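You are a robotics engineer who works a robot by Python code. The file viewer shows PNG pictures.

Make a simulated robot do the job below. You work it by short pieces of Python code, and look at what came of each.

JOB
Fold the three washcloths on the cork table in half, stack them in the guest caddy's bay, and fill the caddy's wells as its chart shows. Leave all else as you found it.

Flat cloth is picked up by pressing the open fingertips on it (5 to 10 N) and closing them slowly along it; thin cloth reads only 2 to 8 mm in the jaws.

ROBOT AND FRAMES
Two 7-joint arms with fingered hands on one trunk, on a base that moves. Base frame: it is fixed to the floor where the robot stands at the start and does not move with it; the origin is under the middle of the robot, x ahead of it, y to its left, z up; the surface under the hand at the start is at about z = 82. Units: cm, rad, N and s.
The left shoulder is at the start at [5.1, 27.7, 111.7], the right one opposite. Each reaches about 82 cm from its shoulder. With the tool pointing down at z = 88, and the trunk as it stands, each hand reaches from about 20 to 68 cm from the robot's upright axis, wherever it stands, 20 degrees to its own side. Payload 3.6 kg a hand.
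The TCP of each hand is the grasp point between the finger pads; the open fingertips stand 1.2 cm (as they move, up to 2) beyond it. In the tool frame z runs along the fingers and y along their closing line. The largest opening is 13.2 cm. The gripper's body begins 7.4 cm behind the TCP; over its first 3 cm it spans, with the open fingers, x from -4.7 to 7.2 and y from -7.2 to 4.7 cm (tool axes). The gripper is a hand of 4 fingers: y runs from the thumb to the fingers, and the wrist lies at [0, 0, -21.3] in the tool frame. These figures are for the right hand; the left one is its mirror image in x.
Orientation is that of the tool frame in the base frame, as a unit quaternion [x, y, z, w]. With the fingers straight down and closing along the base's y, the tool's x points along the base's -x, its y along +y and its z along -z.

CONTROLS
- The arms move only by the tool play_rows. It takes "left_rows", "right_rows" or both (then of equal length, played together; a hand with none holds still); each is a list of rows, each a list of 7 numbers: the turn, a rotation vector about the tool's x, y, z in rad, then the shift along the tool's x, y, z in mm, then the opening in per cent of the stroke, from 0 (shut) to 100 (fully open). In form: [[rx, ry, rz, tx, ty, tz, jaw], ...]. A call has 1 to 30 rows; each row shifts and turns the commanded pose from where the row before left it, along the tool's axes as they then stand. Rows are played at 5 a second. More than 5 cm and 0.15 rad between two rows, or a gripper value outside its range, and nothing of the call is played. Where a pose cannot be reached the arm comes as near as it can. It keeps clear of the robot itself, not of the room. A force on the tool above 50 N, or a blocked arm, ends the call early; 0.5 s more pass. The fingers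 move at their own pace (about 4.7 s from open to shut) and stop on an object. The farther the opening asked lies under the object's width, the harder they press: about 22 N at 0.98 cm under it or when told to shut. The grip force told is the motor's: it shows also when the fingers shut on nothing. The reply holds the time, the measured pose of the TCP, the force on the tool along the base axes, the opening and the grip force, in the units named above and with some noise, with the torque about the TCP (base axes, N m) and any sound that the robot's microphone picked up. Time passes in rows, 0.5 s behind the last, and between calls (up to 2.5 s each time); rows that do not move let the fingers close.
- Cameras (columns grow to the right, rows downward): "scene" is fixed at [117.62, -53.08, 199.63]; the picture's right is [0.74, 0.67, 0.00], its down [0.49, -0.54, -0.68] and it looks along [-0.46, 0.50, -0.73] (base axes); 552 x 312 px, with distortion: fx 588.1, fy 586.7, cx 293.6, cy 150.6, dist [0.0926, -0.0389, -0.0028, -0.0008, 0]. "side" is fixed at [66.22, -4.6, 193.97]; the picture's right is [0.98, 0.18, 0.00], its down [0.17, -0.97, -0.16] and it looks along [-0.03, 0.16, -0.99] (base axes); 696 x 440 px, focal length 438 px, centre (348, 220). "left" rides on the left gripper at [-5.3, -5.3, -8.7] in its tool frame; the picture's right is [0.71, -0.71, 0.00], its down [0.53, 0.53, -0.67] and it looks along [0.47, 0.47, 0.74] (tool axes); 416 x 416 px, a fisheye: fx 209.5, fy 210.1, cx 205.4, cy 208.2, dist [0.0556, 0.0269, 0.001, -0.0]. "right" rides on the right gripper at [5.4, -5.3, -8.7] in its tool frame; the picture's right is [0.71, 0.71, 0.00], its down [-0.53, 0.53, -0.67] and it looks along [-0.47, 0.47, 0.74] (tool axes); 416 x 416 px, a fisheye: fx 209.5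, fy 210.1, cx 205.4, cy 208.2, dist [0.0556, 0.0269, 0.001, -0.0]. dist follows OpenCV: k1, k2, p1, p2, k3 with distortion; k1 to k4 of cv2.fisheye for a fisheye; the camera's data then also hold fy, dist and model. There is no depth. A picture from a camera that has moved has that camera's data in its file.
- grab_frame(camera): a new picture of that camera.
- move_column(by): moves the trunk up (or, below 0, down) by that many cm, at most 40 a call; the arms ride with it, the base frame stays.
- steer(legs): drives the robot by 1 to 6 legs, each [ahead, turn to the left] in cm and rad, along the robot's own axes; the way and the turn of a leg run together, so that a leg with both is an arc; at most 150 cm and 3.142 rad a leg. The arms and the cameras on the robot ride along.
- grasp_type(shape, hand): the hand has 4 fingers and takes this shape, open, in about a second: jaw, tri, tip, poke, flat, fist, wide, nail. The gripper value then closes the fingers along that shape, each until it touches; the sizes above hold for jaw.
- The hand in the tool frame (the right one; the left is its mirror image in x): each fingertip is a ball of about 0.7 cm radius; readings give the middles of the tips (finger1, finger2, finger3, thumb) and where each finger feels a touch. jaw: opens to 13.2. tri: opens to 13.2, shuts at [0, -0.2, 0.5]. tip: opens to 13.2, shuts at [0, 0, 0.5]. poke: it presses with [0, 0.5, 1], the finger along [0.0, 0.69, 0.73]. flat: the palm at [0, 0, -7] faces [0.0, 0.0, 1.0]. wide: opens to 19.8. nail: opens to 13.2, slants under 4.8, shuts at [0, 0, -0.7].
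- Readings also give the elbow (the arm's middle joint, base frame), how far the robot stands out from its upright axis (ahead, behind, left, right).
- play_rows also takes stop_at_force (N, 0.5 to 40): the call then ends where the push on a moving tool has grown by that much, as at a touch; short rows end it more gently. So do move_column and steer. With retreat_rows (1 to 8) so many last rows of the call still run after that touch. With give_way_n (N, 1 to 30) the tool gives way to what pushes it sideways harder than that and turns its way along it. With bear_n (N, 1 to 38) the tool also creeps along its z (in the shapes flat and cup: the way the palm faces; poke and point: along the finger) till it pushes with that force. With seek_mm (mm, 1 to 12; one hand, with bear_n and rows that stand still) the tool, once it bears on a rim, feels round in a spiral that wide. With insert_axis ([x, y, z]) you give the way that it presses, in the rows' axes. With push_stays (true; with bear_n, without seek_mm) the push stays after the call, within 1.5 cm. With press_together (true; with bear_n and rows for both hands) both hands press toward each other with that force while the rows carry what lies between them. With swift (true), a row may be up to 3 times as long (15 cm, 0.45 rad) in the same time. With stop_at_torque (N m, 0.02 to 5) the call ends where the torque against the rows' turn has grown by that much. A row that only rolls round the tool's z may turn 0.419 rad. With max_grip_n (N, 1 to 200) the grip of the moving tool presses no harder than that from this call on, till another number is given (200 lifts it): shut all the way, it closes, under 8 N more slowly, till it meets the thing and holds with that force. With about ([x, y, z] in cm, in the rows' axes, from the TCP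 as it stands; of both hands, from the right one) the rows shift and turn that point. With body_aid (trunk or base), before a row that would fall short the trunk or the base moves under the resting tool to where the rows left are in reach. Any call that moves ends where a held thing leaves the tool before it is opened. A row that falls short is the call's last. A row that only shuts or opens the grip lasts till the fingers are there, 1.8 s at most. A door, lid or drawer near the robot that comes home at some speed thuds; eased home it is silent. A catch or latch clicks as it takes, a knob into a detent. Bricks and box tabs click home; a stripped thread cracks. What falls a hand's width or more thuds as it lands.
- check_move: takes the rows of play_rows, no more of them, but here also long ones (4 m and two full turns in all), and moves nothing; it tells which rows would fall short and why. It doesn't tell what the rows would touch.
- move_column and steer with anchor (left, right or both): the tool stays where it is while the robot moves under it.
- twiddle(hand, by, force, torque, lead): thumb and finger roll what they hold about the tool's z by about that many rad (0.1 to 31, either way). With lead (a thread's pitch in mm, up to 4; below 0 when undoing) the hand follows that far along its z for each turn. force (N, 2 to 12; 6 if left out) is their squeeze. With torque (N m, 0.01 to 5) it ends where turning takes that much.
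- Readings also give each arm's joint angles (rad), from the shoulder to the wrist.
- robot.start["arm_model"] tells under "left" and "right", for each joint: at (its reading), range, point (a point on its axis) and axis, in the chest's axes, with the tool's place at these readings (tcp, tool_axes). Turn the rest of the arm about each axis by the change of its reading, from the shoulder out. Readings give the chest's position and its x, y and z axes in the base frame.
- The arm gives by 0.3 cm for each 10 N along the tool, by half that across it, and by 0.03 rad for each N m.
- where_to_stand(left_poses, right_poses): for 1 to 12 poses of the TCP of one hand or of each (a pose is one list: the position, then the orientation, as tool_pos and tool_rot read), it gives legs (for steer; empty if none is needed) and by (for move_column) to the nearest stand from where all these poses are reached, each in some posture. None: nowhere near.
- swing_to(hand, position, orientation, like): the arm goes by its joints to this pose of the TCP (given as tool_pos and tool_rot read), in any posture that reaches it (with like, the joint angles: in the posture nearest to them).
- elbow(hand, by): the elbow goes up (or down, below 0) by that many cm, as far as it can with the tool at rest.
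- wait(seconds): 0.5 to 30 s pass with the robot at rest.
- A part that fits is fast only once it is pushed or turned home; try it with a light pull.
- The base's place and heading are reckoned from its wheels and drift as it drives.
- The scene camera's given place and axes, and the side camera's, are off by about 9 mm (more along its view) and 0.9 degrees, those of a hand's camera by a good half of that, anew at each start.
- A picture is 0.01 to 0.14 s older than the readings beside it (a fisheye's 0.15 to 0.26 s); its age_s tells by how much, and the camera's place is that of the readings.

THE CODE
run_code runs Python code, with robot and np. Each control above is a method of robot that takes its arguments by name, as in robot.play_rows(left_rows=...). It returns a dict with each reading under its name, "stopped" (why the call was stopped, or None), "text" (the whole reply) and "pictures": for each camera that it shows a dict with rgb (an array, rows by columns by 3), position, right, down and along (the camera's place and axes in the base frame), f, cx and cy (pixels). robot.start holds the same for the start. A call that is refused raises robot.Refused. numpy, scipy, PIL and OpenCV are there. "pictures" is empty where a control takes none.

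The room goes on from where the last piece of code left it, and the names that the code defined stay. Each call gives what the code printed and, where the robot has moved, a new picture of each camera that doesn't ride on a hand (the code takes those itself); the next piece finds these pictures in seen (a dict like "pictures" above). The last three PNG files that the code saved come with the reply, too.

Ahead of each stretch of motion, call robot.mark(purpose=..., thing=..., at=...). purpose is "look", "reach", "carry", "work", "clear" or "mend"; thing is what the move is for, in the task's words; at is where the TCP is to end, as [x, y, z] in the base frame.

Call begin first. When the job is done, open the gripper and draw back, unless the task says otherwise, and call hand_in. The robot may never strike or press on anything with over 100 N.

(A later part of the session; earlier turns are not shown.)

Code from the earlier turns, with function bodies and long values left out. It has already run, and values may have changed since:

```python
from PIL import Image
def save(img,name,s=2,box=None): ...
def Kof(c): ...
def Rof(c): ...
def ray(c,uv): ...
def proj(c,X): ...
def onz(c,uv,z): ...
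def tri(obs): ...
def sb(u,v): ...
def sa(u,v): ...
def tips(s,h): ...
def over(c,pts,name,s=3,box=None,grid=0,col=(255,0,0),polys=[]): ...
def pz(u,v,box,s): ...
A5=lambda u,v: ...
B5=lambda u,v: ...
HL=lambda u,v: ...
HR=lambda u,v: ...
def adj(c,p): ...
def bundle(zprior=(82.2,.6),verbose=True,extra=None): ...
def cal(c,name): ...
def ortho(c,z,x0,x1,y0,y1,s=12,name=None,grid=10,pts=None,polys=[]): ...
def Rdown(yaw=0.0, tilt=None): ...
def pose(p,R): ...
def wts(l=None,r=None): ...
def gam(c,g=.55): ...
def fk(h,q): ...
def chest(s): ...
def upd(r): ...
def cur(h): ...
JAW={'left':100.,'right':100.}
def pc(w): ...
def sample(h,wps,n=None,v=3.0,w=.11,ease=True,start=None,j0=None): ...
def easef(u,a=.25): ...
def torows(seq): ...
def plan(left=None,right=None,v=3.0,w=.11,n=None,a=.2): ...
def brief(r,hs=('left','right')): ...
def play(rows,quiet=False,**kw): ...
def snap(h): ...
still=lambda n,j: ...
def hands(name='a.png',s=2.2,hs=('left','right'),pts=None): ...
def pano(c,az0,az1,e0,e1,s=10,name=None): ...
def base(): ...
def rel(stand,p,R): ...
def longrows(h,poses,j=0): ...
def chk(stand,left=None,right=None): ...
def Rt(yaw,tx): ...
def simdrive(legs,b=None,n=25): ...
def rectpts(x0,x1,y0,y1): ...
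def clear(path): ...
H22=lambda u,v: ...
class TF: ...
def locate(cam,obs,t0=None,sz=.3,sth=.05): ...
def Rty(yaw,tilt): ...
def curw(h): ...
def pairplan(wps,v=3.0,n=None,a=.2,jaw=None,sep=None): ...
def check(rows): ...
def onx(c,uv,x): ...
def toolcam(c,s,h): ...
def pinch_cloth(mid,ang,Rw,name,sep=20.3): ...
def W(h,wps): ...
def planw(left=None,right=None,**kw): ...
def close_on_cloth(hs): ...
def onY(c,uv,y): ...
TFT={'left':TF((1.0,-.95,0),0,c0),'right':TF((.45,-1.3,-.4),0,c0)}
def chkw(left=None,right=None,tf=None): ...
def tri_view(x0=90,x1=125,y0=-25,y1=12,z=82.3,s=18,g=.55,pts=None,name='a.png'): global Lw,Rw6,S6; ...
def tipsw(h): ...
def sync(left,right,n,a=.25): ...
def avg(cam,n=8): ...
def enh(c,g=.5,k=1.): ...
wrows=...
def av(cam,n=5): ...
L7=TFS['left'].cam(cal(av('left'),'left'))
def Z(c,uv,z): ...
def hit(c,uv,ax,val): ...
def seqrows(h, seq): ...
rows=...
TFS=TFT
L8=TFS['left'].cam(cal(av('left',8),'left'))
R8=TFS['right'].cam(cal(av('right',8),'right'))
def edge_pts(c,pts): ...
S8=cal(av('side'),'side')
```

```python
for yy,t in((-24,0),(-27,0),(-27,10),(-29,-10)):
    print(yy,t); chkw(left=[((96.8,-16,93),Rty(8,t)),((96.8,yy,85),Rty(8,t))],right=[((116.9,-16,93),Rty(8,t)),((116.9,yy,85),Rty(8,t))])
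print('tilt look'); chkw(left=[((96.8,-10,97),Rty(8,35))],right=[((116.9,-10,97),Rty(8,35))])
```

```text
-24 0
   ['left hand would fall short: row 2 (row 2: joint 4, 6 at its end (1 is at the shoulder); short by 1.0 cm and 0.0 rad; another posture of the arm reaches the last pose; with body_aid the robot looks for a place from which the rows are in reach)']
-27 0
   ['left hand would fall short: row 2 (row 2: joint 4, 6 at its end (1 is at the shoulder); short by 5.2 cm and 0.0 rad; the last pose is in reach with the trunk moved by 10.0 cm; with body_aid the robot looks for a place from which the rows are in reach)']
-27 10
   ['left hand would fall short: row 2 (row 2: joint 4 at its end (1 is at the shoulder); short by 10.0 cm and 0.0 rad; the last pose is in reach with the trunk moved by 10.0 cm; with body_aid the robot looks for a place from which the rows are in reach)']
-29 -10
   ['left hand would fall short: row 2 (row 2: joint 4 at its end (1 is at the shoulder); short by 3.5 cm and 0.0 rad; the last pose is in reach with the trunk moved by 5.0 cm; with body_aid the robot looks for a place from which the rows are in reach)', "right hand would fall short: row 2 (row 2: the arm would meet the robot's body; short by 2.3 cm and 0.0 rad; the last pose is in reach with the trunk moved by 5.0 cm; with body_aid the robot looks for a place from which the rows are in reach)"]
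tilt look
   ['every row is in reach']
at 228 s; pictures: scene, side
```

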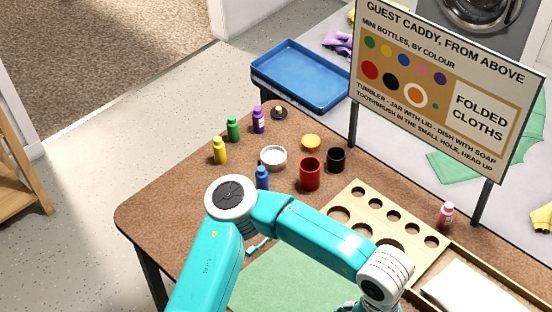

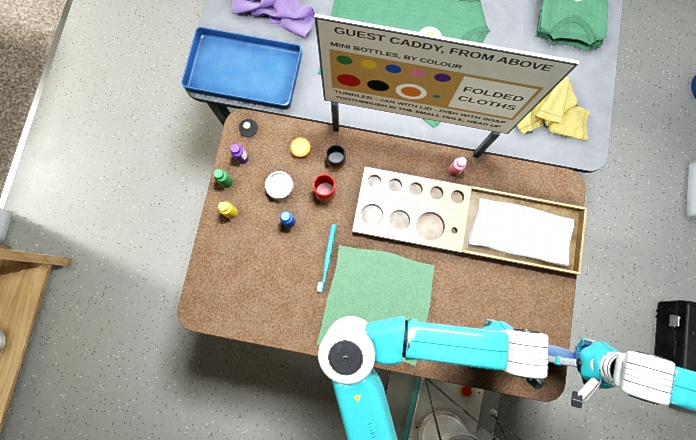

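```python
for yy,t,z in((-25,-12,85),(-26.5,-18,85),(-27.5,-22,85),(-26.5,-18,88)):
    print(yy,t,z); chkw(left=[((96.8,-16,93),Rty(8,t/2)),((96.8,yy,z),Rty(8,t))],right=[((116.9,-16,93),Rty(8,t/2)),((116.9,yy,z),Rty(8,t))])
```

```text
-25 -12 85
   ['every row is in reach']
-26.5 -18 85
   ['every row is in reach']
-27.5 -22 85
   ['every row is in reach']
-26.5 -18 88
   ['every row is in reach']
at 228 s; pictures: scene, side
```

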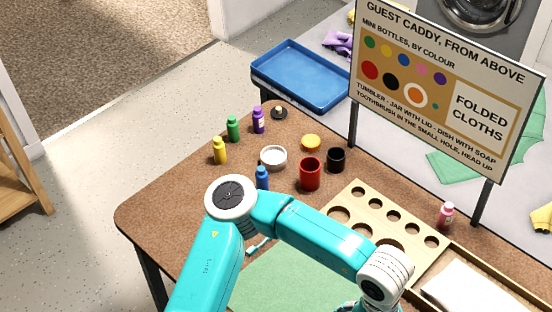

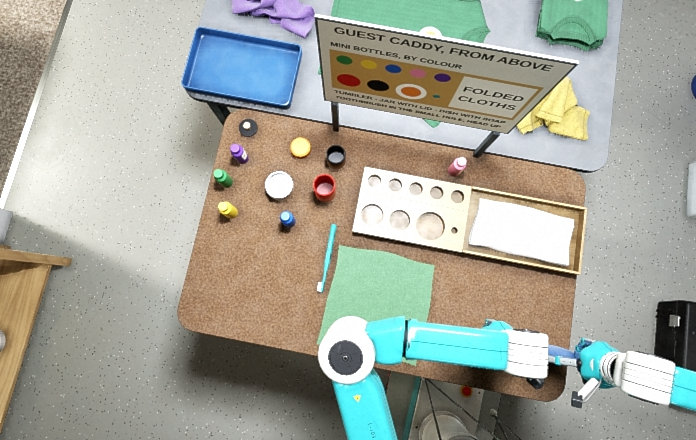

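```python
rows=pairplan([((106.8,-12.2,95.2),0,Rty(8,-2),0),((106.8,-16.6,90.8),0,Rty(8,-7),0),((106.8,-21.6,86.8),0,Rty(8,-12),0),((106.8,-26,84.8),0,Rty(8,-17),0)],n=16)
if check(rows):
    robot.mark(purpose='mend',thing='blue washcloth',at=[96.8,-26,84.8])
    r=play(rows)
    ps=hands('a.png')
    tri_view(88,124,-30,-4,z=82.6,s=17,name='b.png')
```

```text
['every row is in reach']
t 231.7 stopped: None
  left pos [95.79, -25.09, 84.84] rot [-0.07, 0.986, -0.149, 0.008] F [1.1, 0.4, 0.1] w 1.4 gf 21.4 elb [66.39, -14.7, 106.3]
  right pos [116.32, -24.78, 85.22] rot [-0.069, 0.987, -0.148, 0.01] F [-1.1, -0.4, -0.8] w 1.23 gf 21.8 elb [144.2, -15.6, 104.49]
  + left joints allow a turn about the tool's z of [1.745, -4.189]
  + right joints allow a turn about the tool's z of [1.396, -4.538]
at 232 s; pictures: scene, side, a.png, b.png
```

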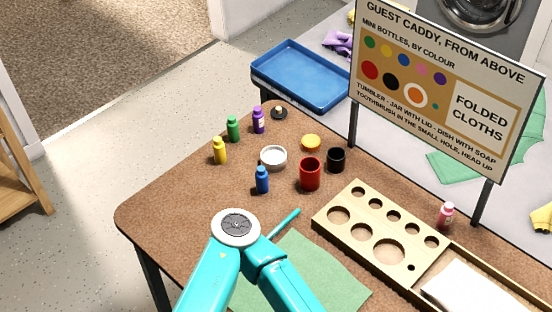

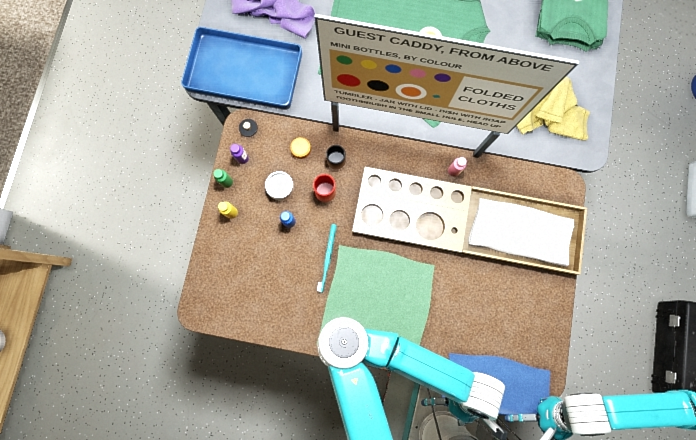

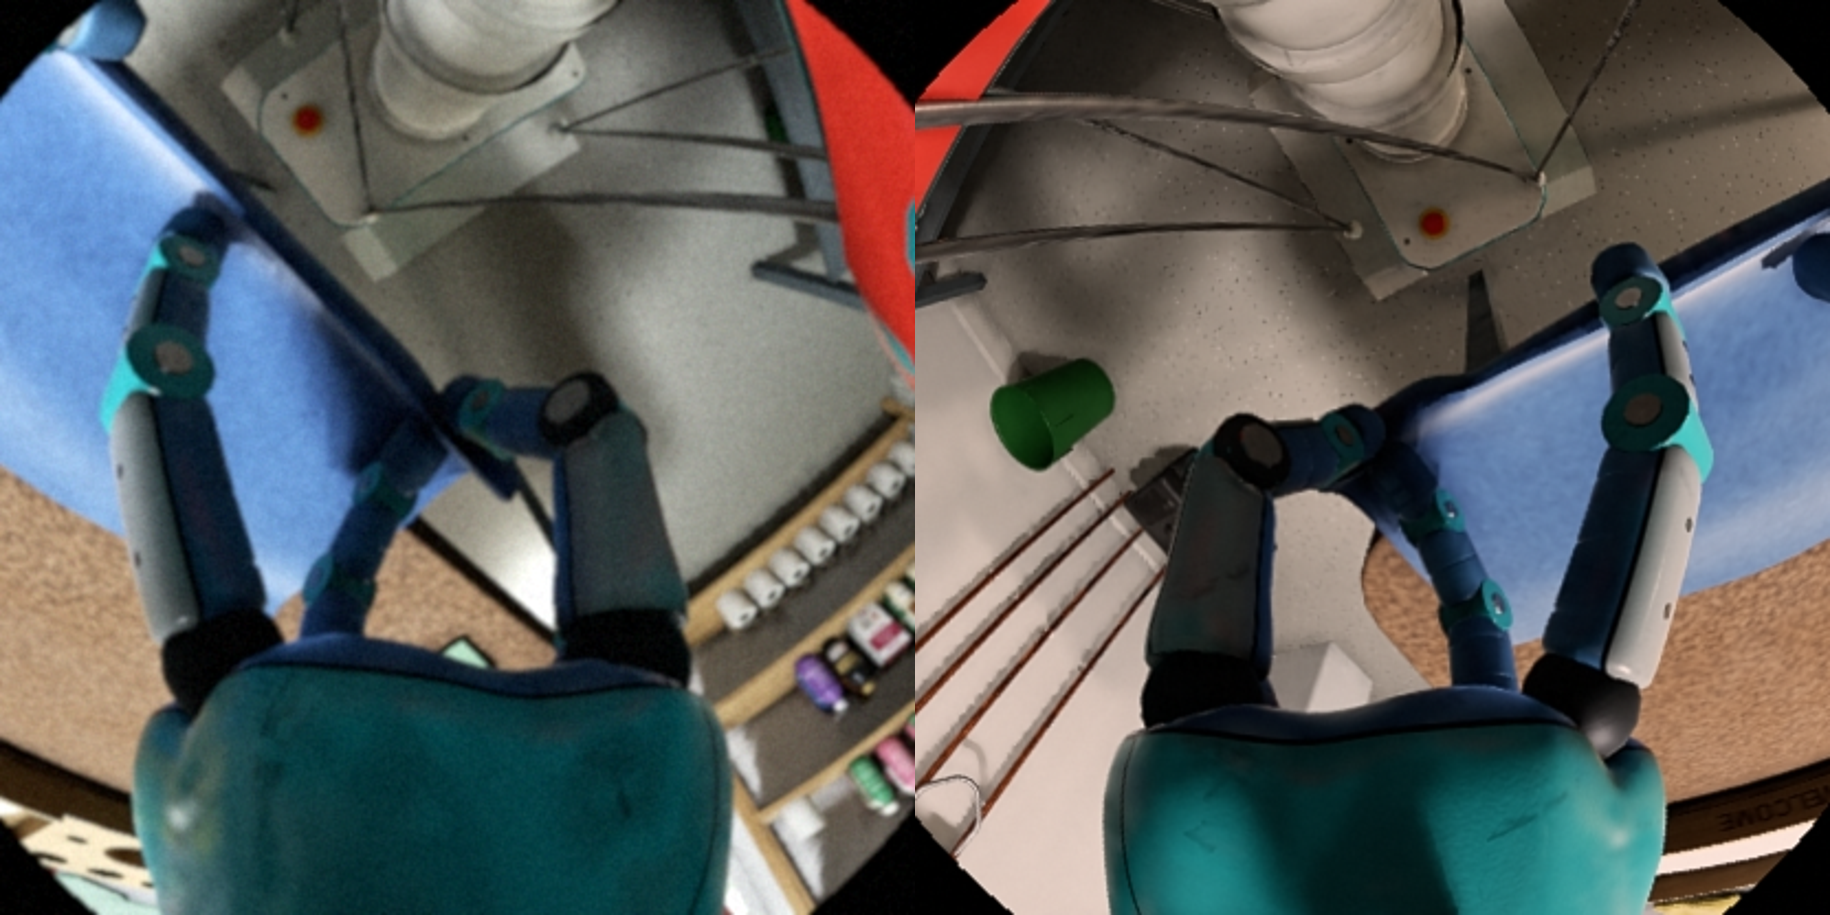

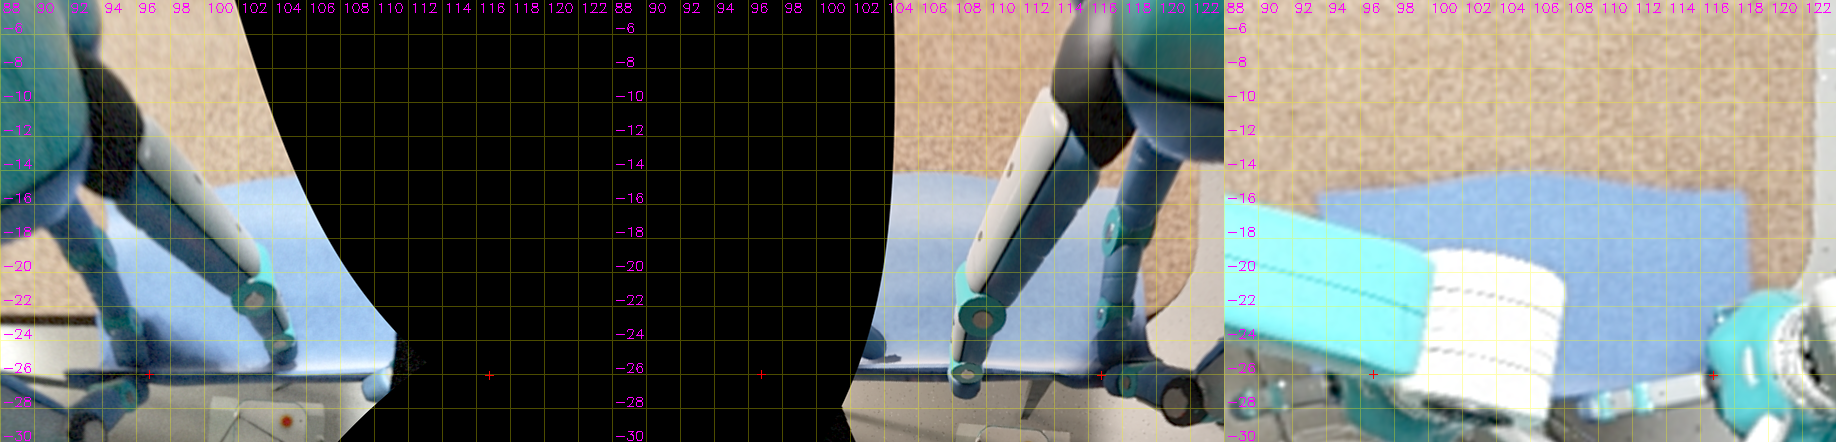

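```python
L9=TFS['left'].cam(cal(av('left',8),'left')); R9=TFS['right'].cam(cal(av('right',8),'right')); S9=cal(av('side',8),'side')
over(gam(L9,.5),tipsw('left'),'a.png',6,(90,150,270,300),grid=10)
over(gam(R9,.5),tipsw('right'),'b.png',5,(150,150,416,320),grid=10)
im=ortho(S9,82.5,88,124,-30,-10,36,None,0); g=im.astype(float); g=(g-[40,70,130])/[70,80,90]; 
Image.fromarray((np.clip(g,0,1)*255).astype(np.uint8)).save('c.png')
for x in (94,94.4,94.8):
    P=np.array([hit(L7,uv,0,x+d) for uv,d in[((247,212),0),((238,218),0),((222,221),0),((200,219),0.05),((185,219),.1),((160,224),.2),((137,232),.4)]]); print(x,P[:,1:].round(1).tolist(),np.linalg.norm(np.diff(P,axis=0),axis=1).sum().round(2))
```

```text
94 [[12.6, 85.0], [13.3, 85.3], [14.7, 85.2], [17.0, 84.4], [18.9, 84.0], [22.4, 83.7], [26.1, 84.0]] 13.83
94.4 [[12.3, 85.3], [13.0, 85.6], [14.3, 85.5], [16.6, 84.8], [18.4, 84.3], [21.7, 84.1], [25.3, 84.5]] 13.25
94.8 [[12.1, 85.7], [12.7, 86.0], [14.0, 85.9], [16.1, 85.2], [17.8, 84.7], [21.1, 84.5], [24.5, 84.9]] 12.66
at 232 s; pictures: a.png, b.png, c.png
```

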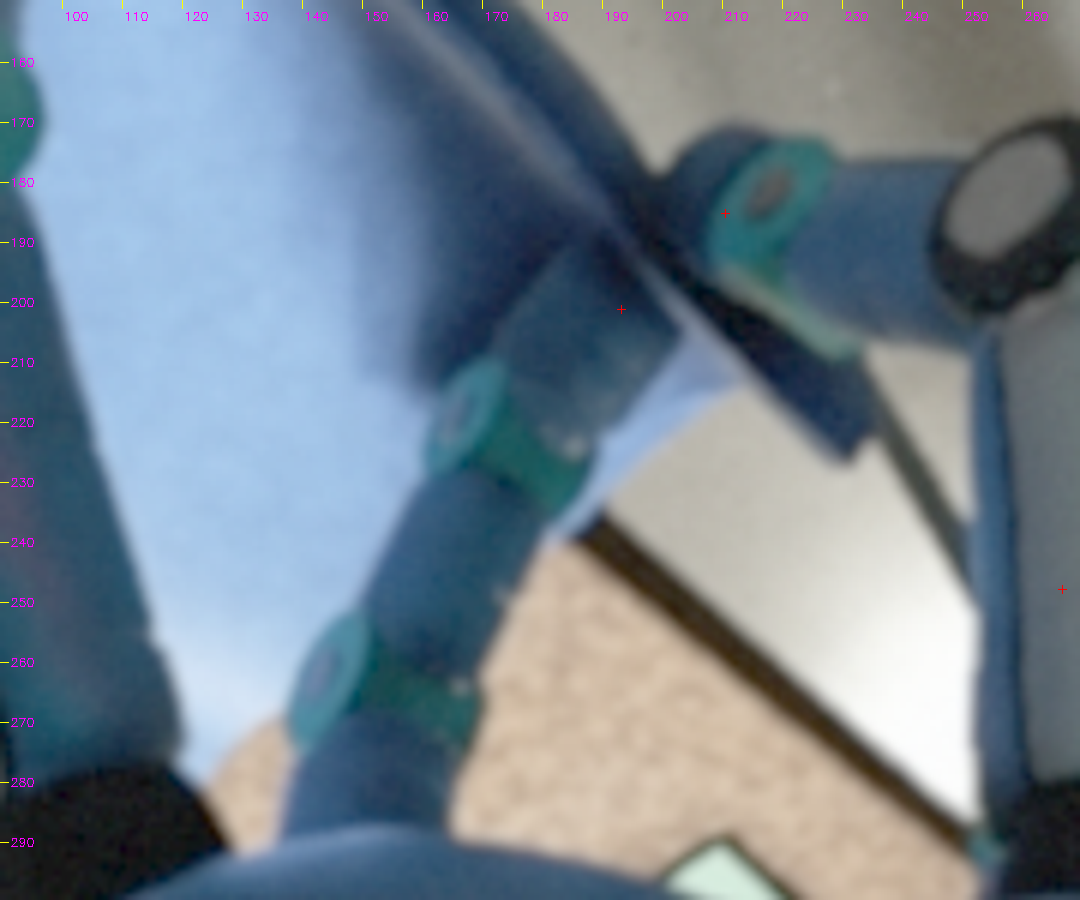

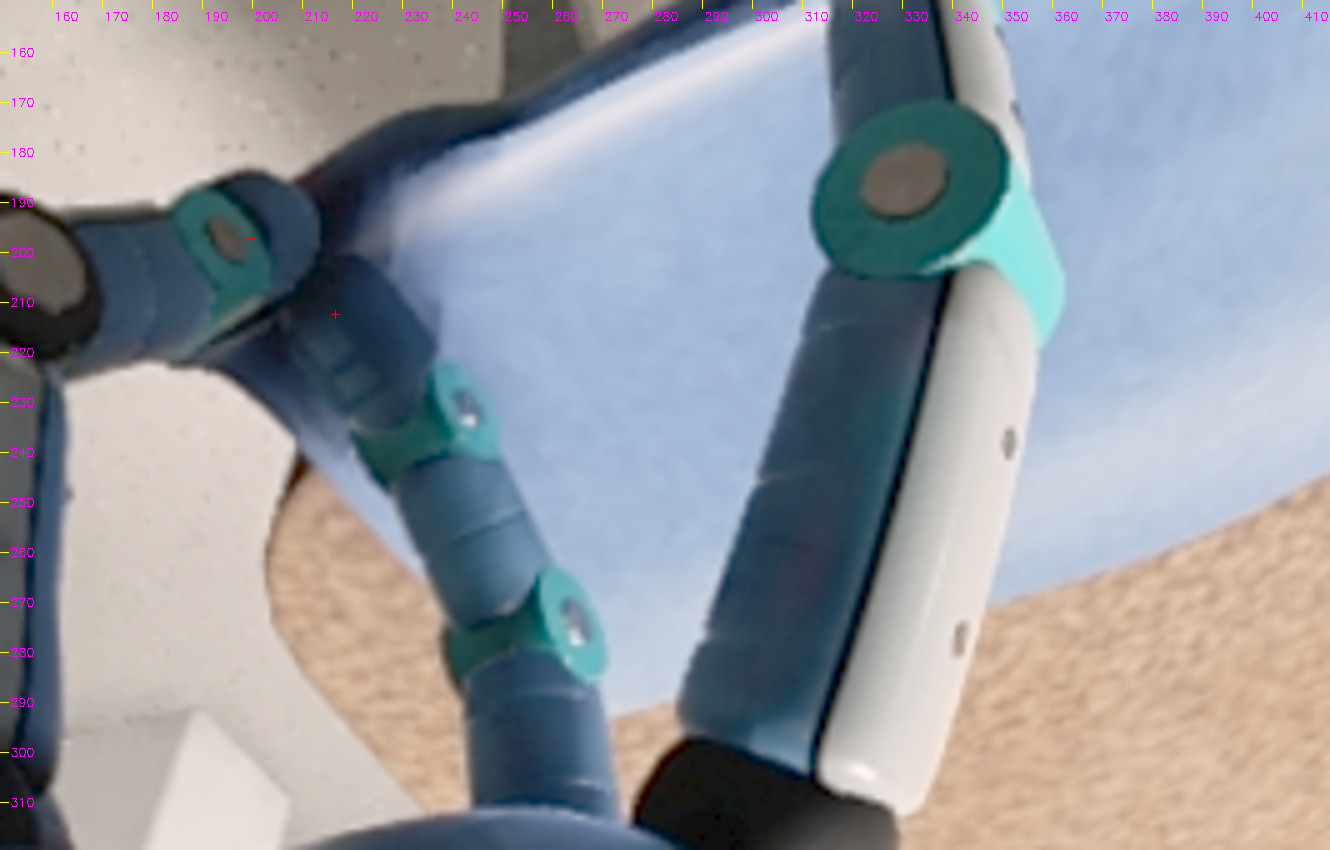

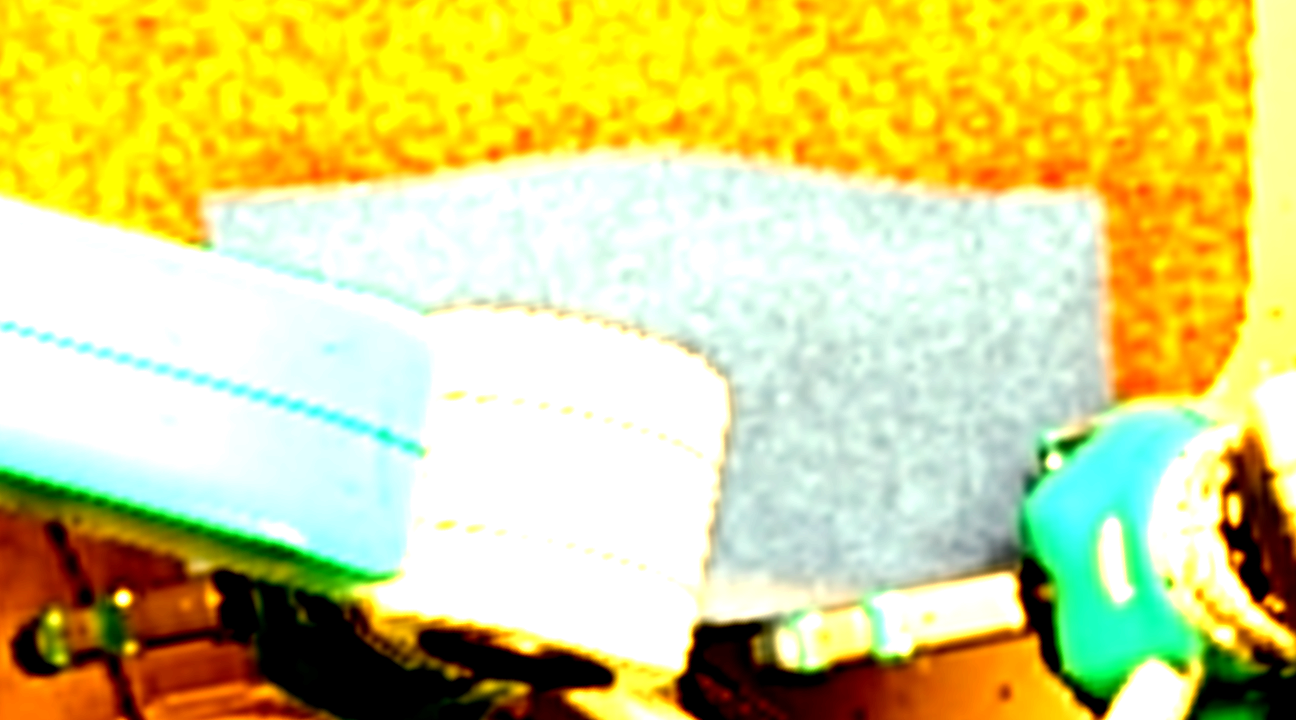

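```python
Rm=Rty(8,-17)
p=curw('right')[0]
robot.mark(purpose='mend',thing='blue washcloth',at=[116.6,-18.4,85.6])
r=play({'right_rows':[[0,0,0,0,0,0,pc(3.0)]]},quiet=True); print(r['stopped'],r['right_gripper_width'])
rows=planw(right=[((p[0],-25.3,87.4),Rm),((116.7,-21.5,88.2),Rm),((116.6,-18.5,85.6),Rm)],n=8)
r=play(rows)
print(tipsw('right').round(2))
ps=hands('a.png'); tri_view(88,124,-30,-4,z=82.6,s=17,name='b.png',pts=[tipsw('right')[1]])
```

```text
None 2.97
t 234.9 stopped: None
  right pos [116.18, -17.18, 85.97] rot [-0.069, 0.986, -0.149, 0.01] F [0.2, -0.7, -0.7] w 2.97 gf 0.0 elb [143.9, -15.33, 105.79]
  + right joints allow a turn about the tool's z of [1.571, -4.363]
[[107.2  -19.53  86.35]
 [116.39 -16.63  84.44]
 [125.64 -17.1   86.13]
 [116.95 -20.74  85.74]]
at 235 s; pictures: scene, side, a.png, b.png
```

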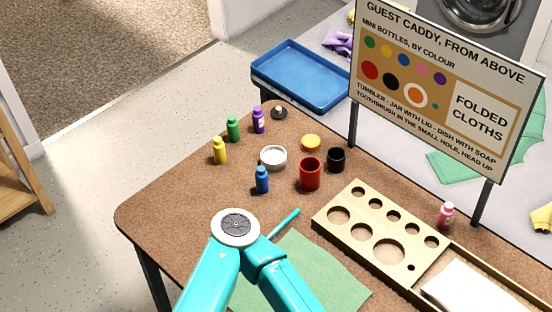

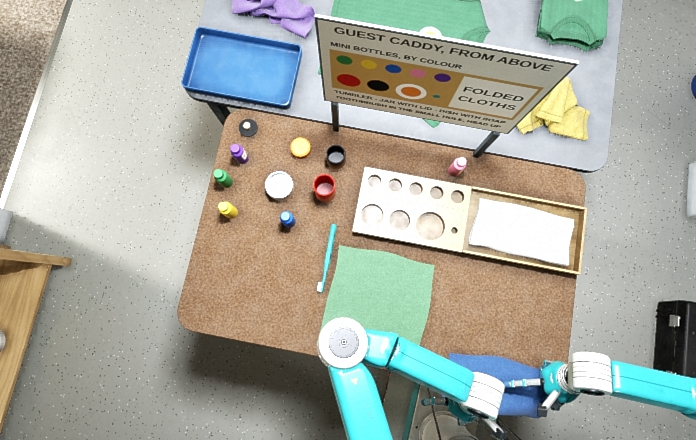

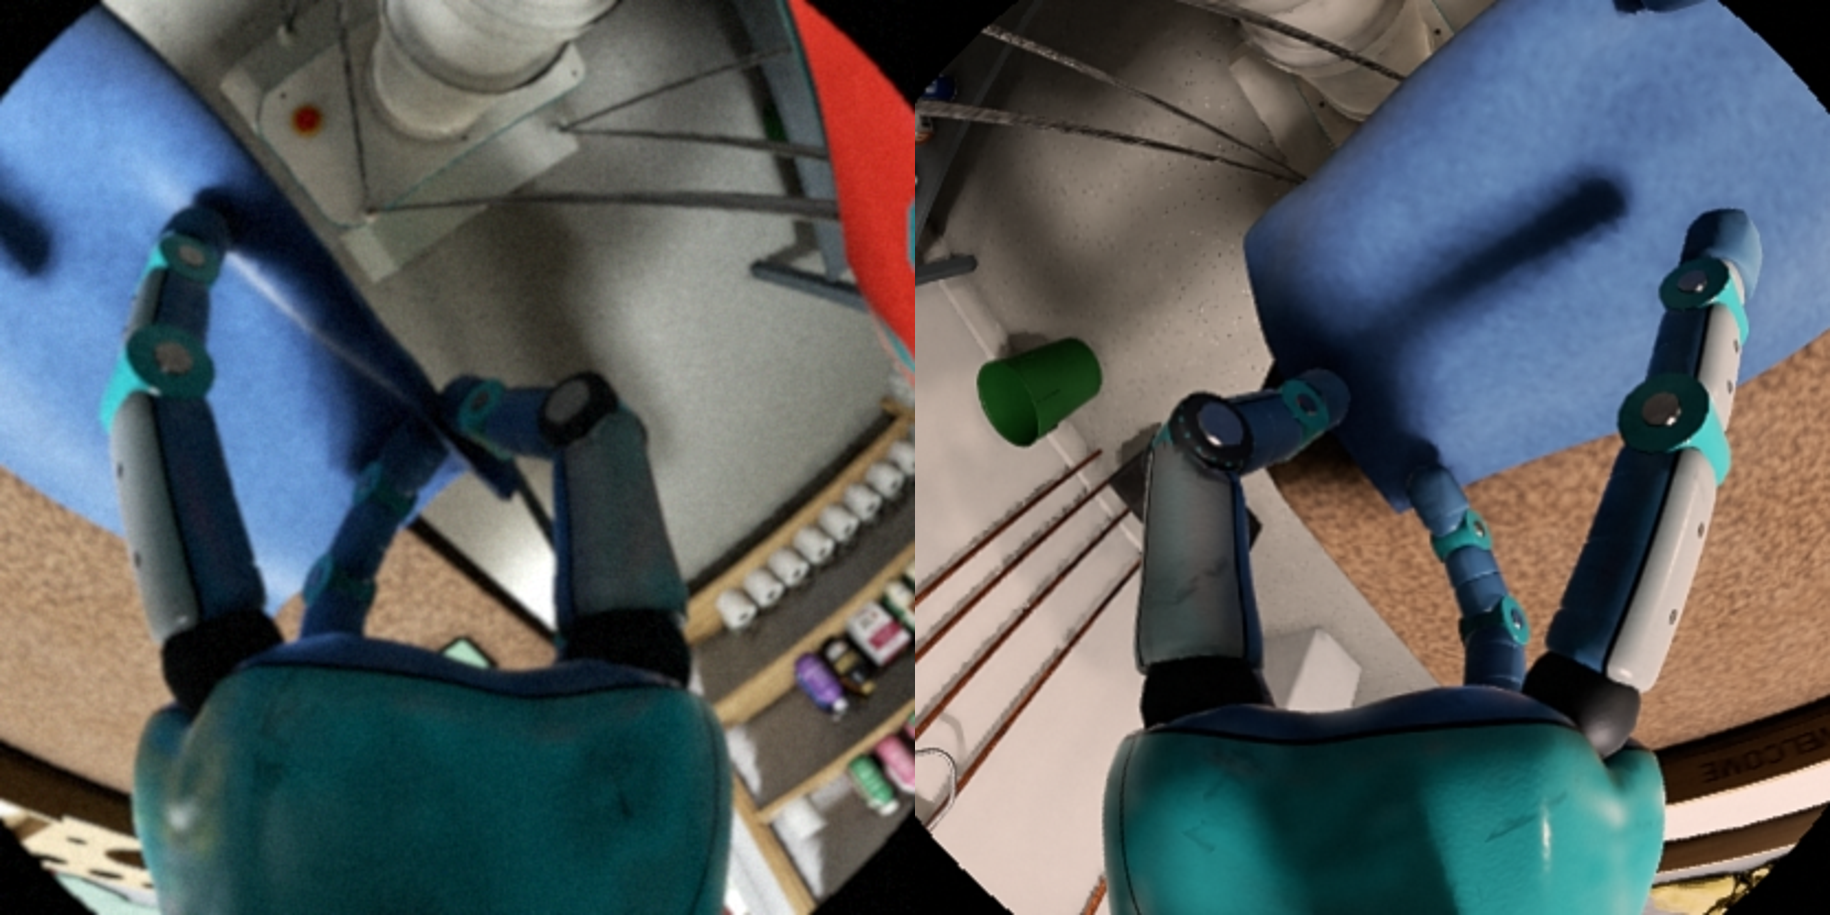

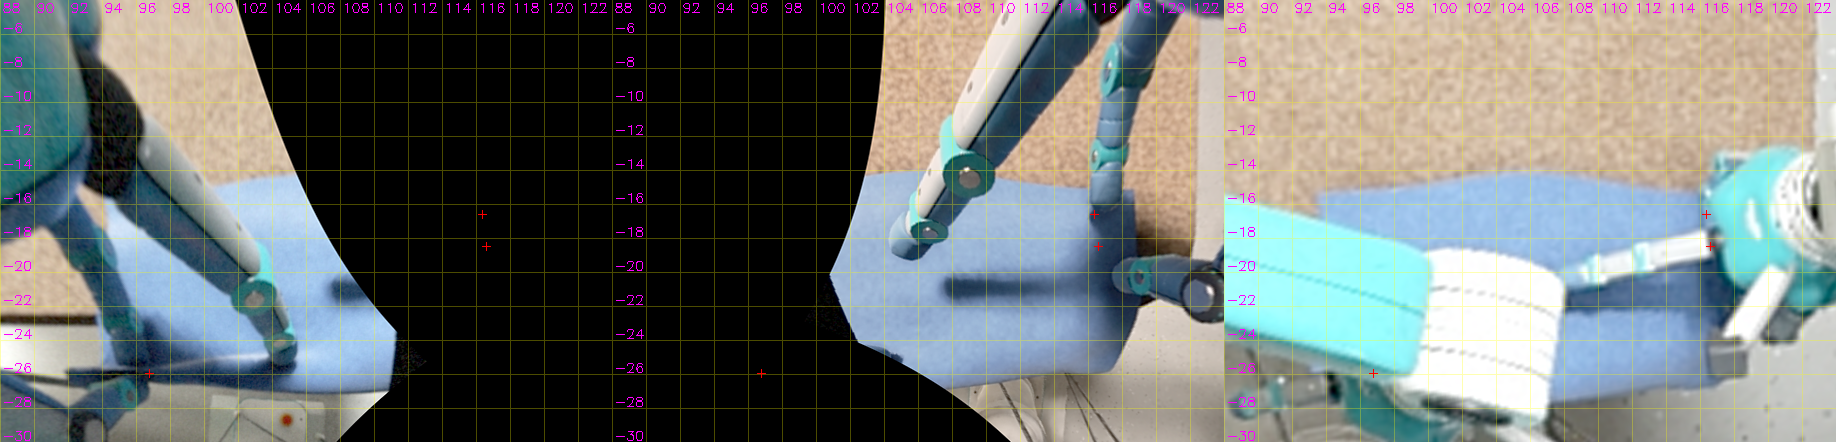

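```python
robot.mark(purpose='mend',thing='blue washcloth',at=[116.6,-18.3,83.9])
r=play({'right_rows':wrows('right',(0,.2,-2.2),6,JAW['right'])},stop_at_force=3); print(tipsw('right').round(2))
ok=r['right_contact_force'][2]>1.0
if ok:
    p=curw('left')[0]
    robot.mark(purpose='mend',thing='blue washcloth',at=[96,-18.5,83.9])
    r=play({'left_rows':[[0,0,0,0,0,0,pc(3.0)]]},quiet=True); print(r['stopped'],r['left_gripper_width'])
    rows=planw(left=[((p[0],-25.3,87.4),Rm),((96.4,-21.5,88.2),Rm),((96.1,-18.5,85.6),Rm)],n=8)
    r=play(rows); print(tipsw('left').round(2), r['right_contact_force'])
ps=hands('a.png'); tri_view(88,124,-30,-4,z=82.6,s=17,name='b.png',pts=[tipsw('right')[1],tipsw('left')[1]])
```

```text
t 236.7 stopped: stopped in row 6 (right hand): the force on the tool changed by as much as was asked; the commanded pose now lies on the row's line, as far along as the tool got
  right pos [116.11, -16.99, 84.37] rot [-0.068, 0.987, -0.148, 0.009] F [0.4, -0.5, 1.3] w 2.94 gf 0.0 elb [143.9, -15.39, 104.9]
  + right joints allow a turn about the tool's z of [1.571, -4.363]
  + stopped in row 6 (right hand) the force on the tool changed by as much as was asked; the commanded pose now lies on the row's line, as far along as the tool got
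[[107.12 -19.32  84.77]
 [116.2  -16.43  82.88]
 [125.57 -16.93  84.52]
 [116.87 -20.55  84.14]]
None 3.15
t 240.5 stopped: None
  left pos [95.04, -17.58, 85.6] rot [-0.07, 0.986, -0.148, 0.01] F [0.0, 0.0, 0.1] w 3.15 gf 0.0 elb [65.5, -15.0, 107.5]
  + left joints allow a turn about the tool's z of [1.571, -4.538]
[[105.49 -16.87  86.54]
 [ 95.69 -16.55  84.43]
 [ 86.71 -19.63  86.37]
 [ 96.35 -20.75  85.72]] [0.5, -2.4, 2.4]
at 241 s; pictures: scene, side, a.png, b.png
```

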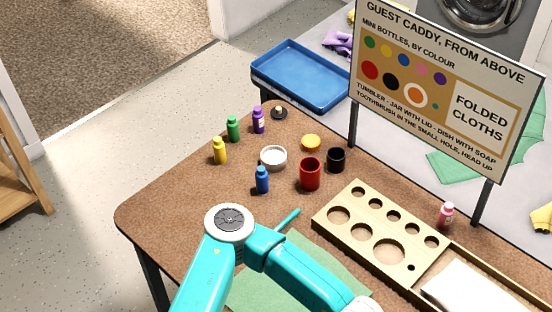

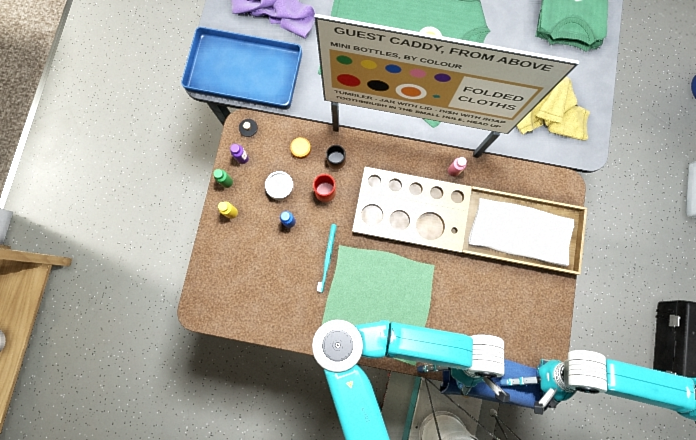

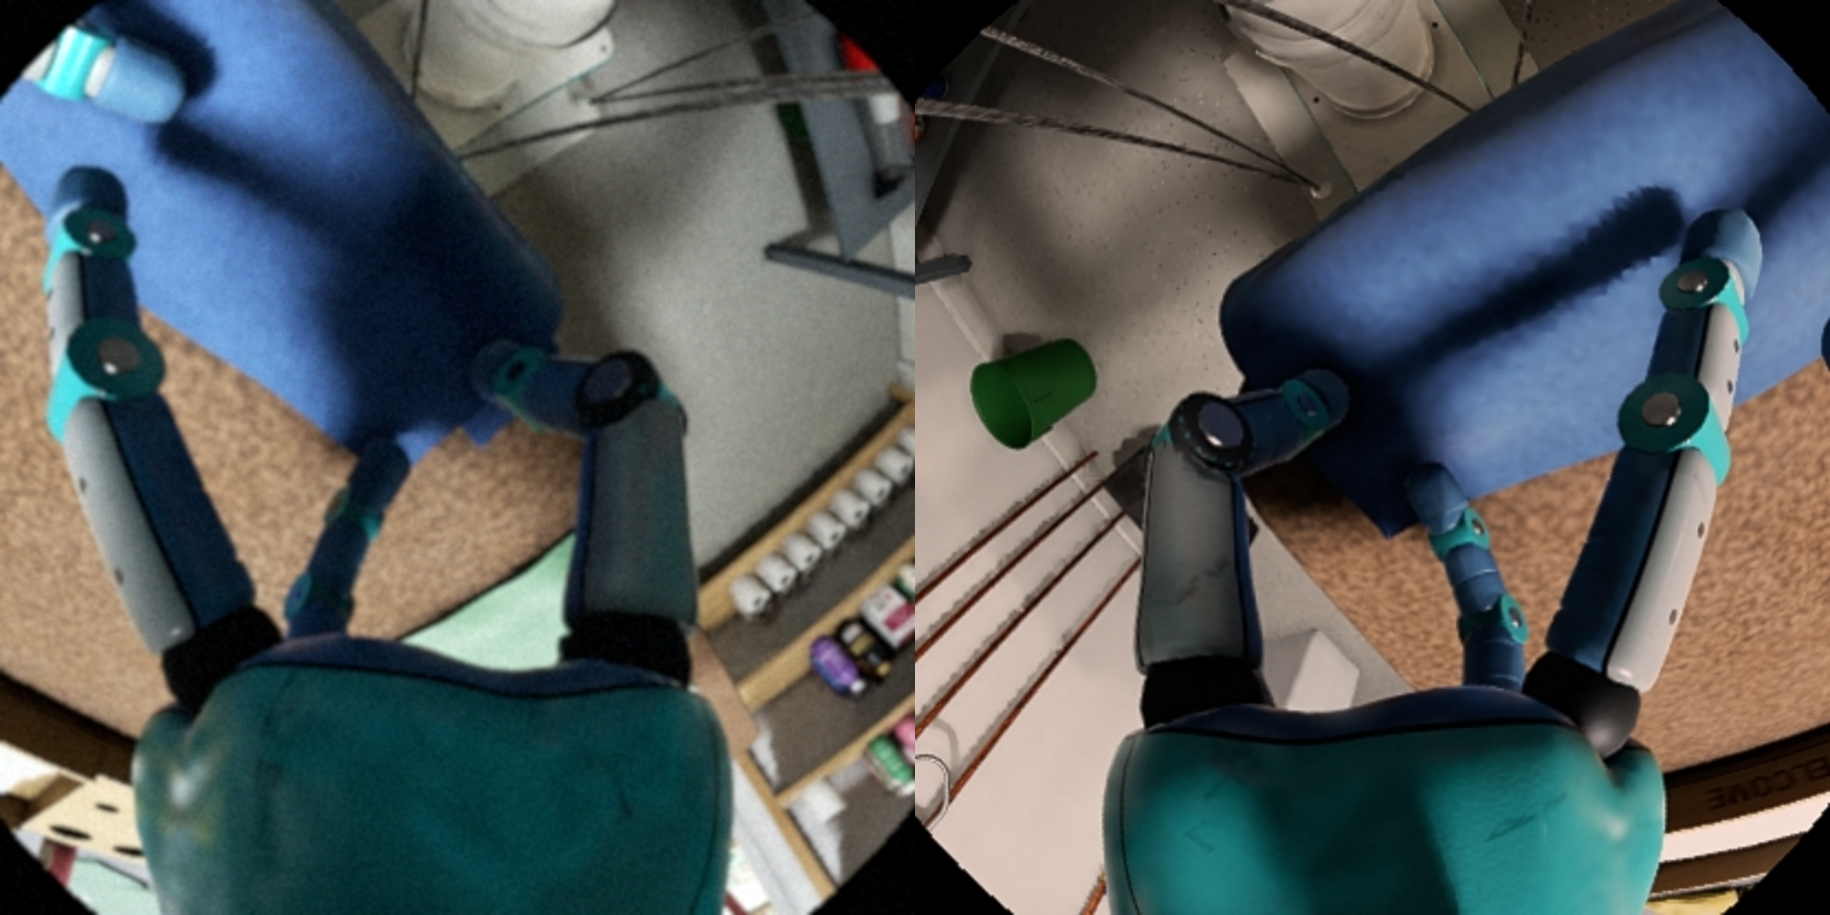

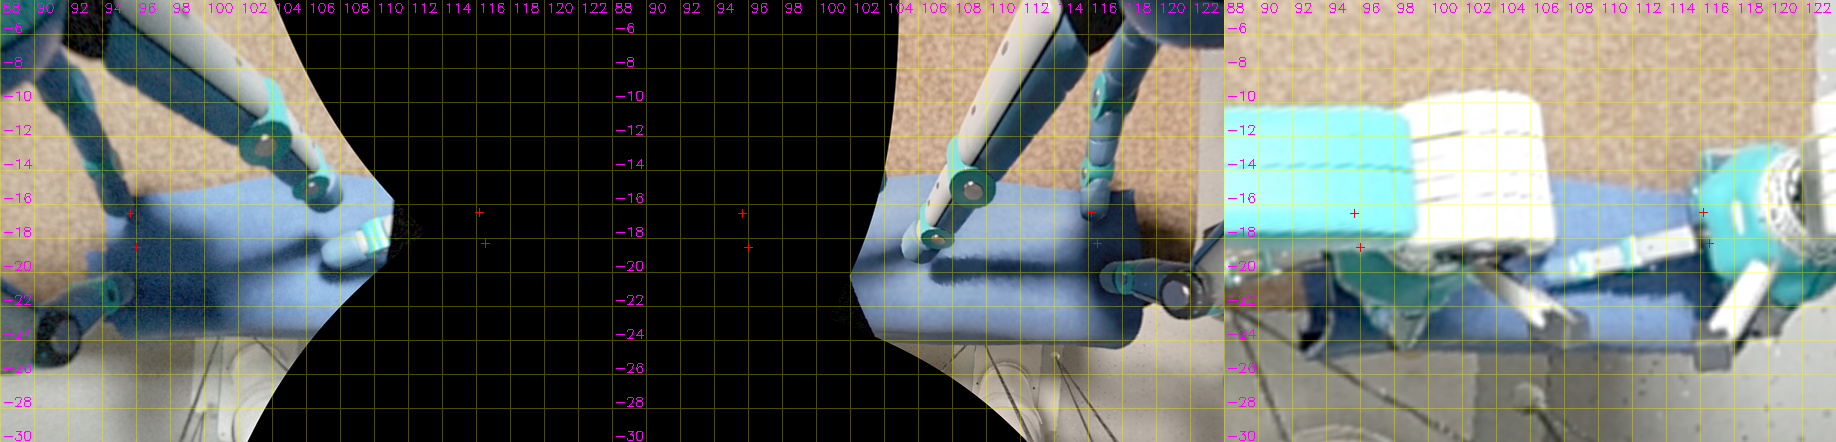

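```python
robot.mark(purpose='mend',thing='blue washcloth',at=[96.6,-19,83.9])
r=play({'left_rows':wrows('left',(.7,-.55,-.9),3,JAW['left'])+wrows('left',(0,0,-1.3),4,JAW['left'])},stop_at_force=3); print(tipsw('left').round(2))
robot.mark(purpose='mend',thing='blue washcloth',at=[96.6,-22.2,83.9])
rows={'left_rows':still(2,JAW['left'])+wrows('left',(0,-3.2,0),6,JAW['left']),'right_rows':still(2,JAW['right'])+wrows('right',(0,-3.5,0),6,JAW['right'])}
if check(rows):
    r=play(rows,bear_n=4); print(tipsw('left')[1].round(2),tipsw('right')[1].round(2))
ps=hands('a.png'); tri_view(88,124,-30,-4,z=82.4,s=17,name='b.png',pts=[tipsw('right')[1],tipsw('left')[1]])
```

```text
t 242.6 stopped: stopped in row 7 (left hand): the force on the tool changed by as much as was asked; the commanded pose now lies on the row's line, as far along as the tool got
  left pos [95.78, -18.06, 83.92] rot [-0.07, 0.987, -0.148, 0.01] F [-0.2, 0.6, 1.9] w 3.18 gf 0.1 elb [66.19, -14.8, 106.3]
  + left joints allow a turn about the tool's z of [1.571, -4.363]
  + stopped in row 7 (left hand) the force on the tool changed by as much as was asked; the commanded pose now lies on the row's line, as far along as the tool got
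[[106.23 -17.35  84.86]
 [ 96.52 -17.12  82.78]
 [ 87.45 -20.11  84.69]
 [ 97.09 -21.23  84.04]]
['every row is in reach']
t 244.7 stopped: None
  left pos [95.7, -21.14, 84.22] rot [-0.07, 0.987, -0.148, 0.01] F [-0.1, 0.3, 0.2] w 2.94 gf 0.0 elb [65.9, -15.01, 106.11]
  right pos [116.1, -20.48, 84.75] rot [-0.068, 0.987, -0.148, 0.009] F [0.3, -0.6, -1.0] w 2.97 gf 0.2 elb [144.21, -15.59, 104.6]
  + left joints allow a turn about the tool's z of [1.571, -4.363]
  + right joints allow a turn about the tool's z of [2.269, -4.363]
[ 96.45 -20.38  83.23] [116.28 -19.89  83.29]
at 245 s; pictures: scene, side, a.png, b.png
```

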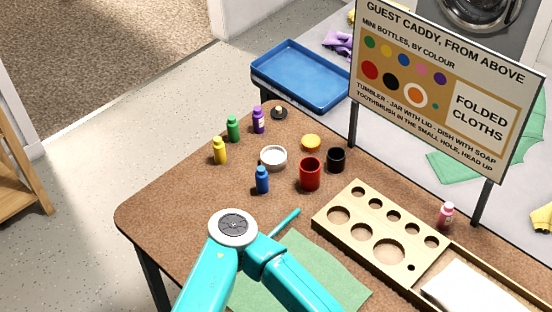

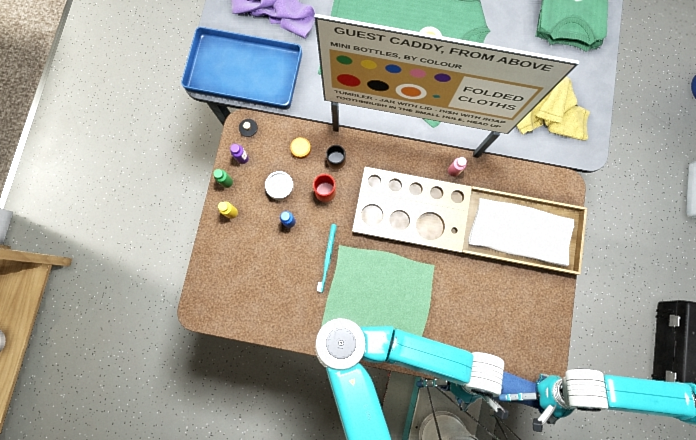

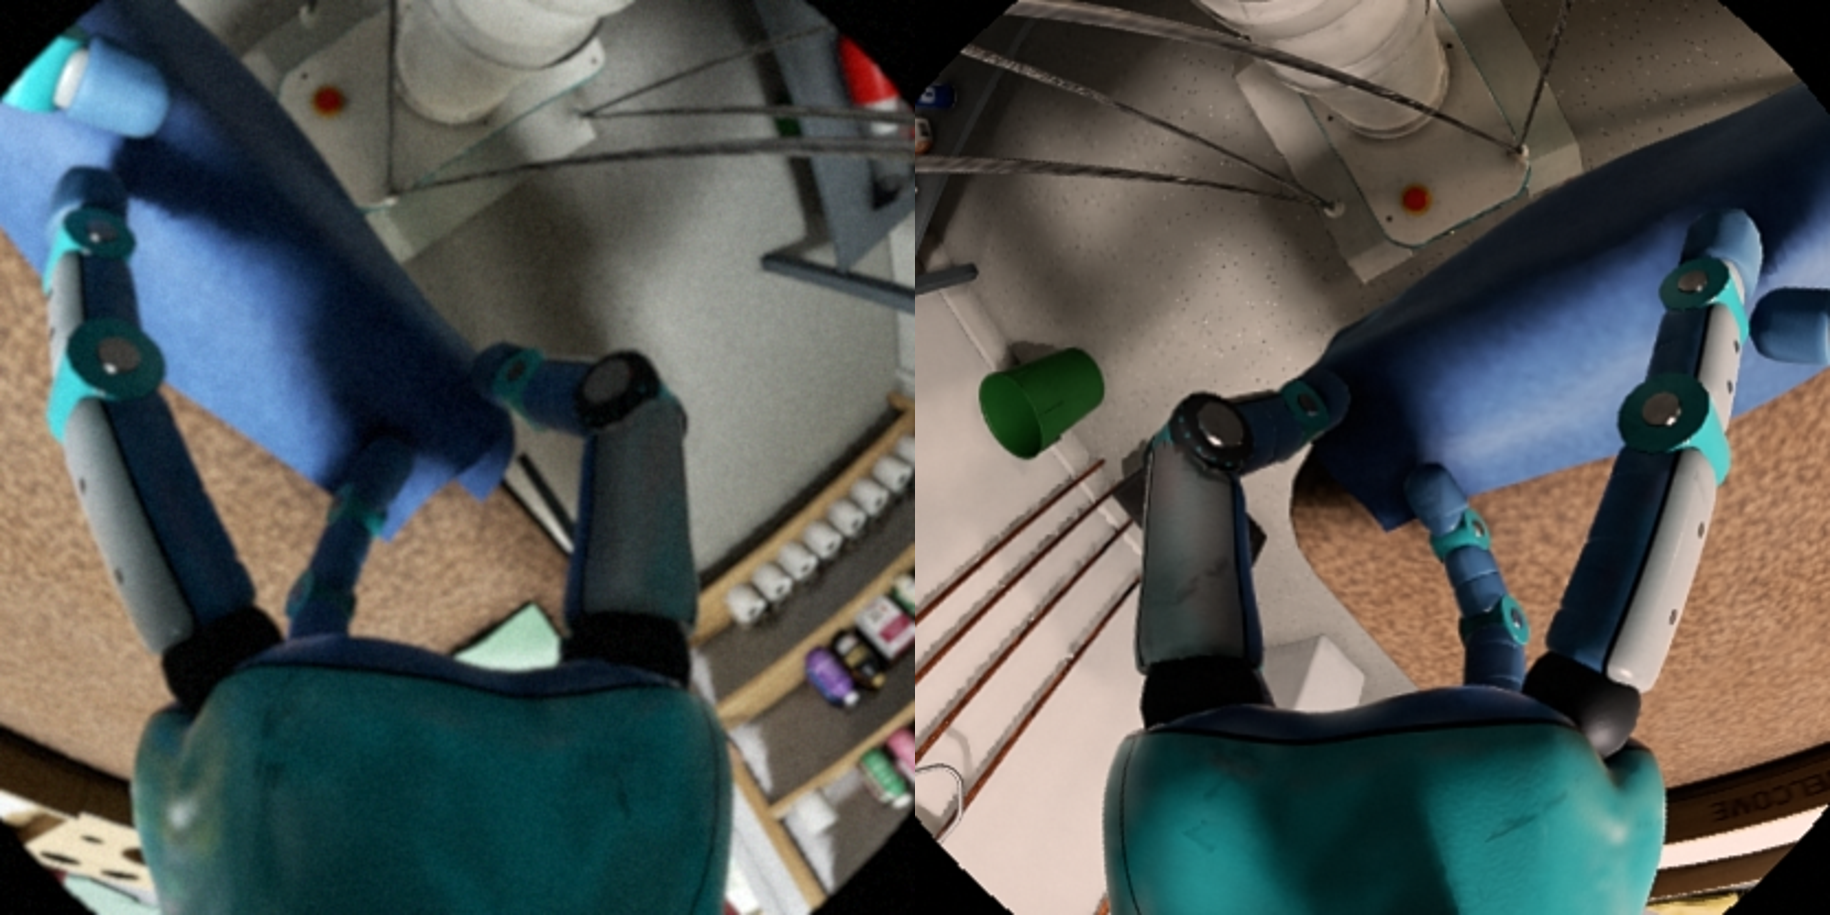

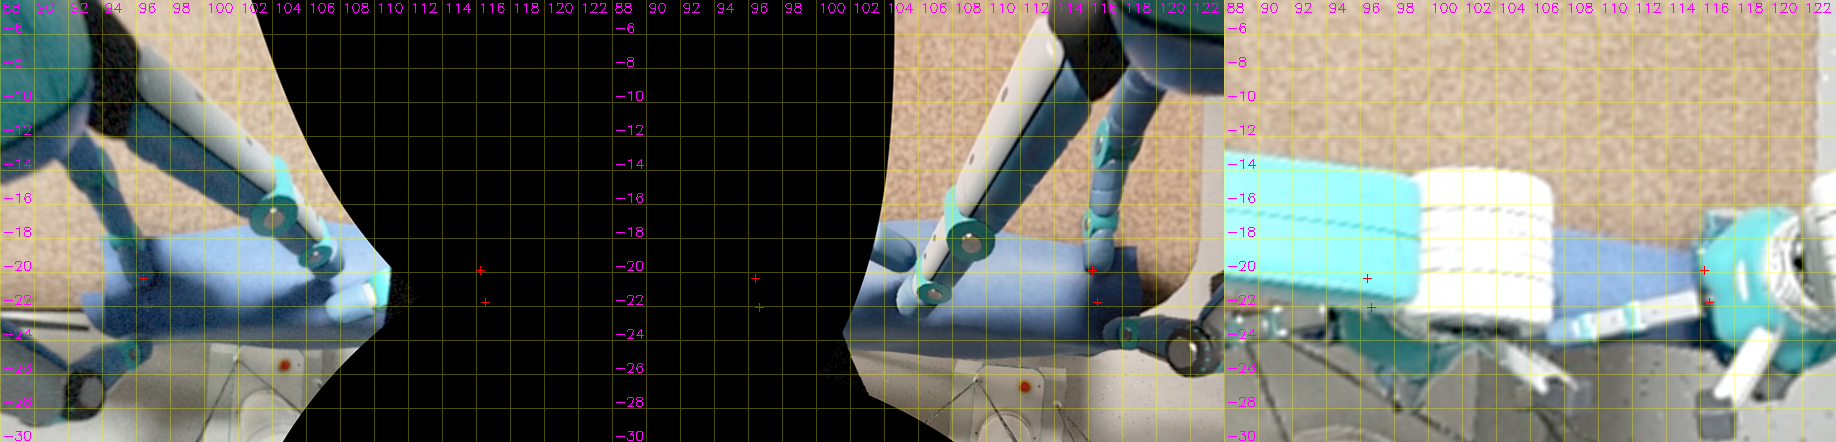

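```python
robot.mark(purpose='mend',thing='blue washcloth',at=[96.7,-23,83.8])
jl,jr=JAW['left'],JAW['right']
rows={'left_rows':still(1,jl)+wrows('left',(0,.6,.35),1,jl)+wrows('left',(0,.6,0),1,jl)+wrows('left',(0,0,-.92),2,jl)+still(1,jl)+wrows('left',(0,-2.1,0),4,jl),
      'right_rows':wrows('right',(0,0,-.52),2,jr)+still(4,jr)+wrows('right',(0,-1.5,0),4,jr)}
if check(rows):
    r=play(rows); print(tipsw('left')[1].round(2),tipsw('right')[1].round(2))
ps=hands('a.png'); tri_view(88,124,-30,-4,z=82.4,s=17,name='b.png',pts=[tipsw('right')[1],tipsw('left')[1]])
```

```text
['every row is in reach']
t 247.6 stopped: None
  left pos [95.79, -21.45, 84.01] rot [-0.072, 0.988, -0.138, 0.011] F [-0.7, 8.4, 10.5] w 3.33 gf 0.1 elb [66.0, -15.0, 105.9]
  right pos [116.09, -21.36, 84.56] rot [-0.066, 0.988, -0.139, 0.009] F [0.0, 6.5, 8.2] w 3.11 gf 0.0 elb [144.2, -15.61, 104.39]
  + left joints allow a turn about the tool's z of [1.571, -4.363]
  + right joints allow a turn about the tool's z of [1.396, -4.538]
[ 96.5  -20.07  82.75] [116.31 -20.36  82.93]
at 251 s; pictures: scene, side, a.png, b.png
```

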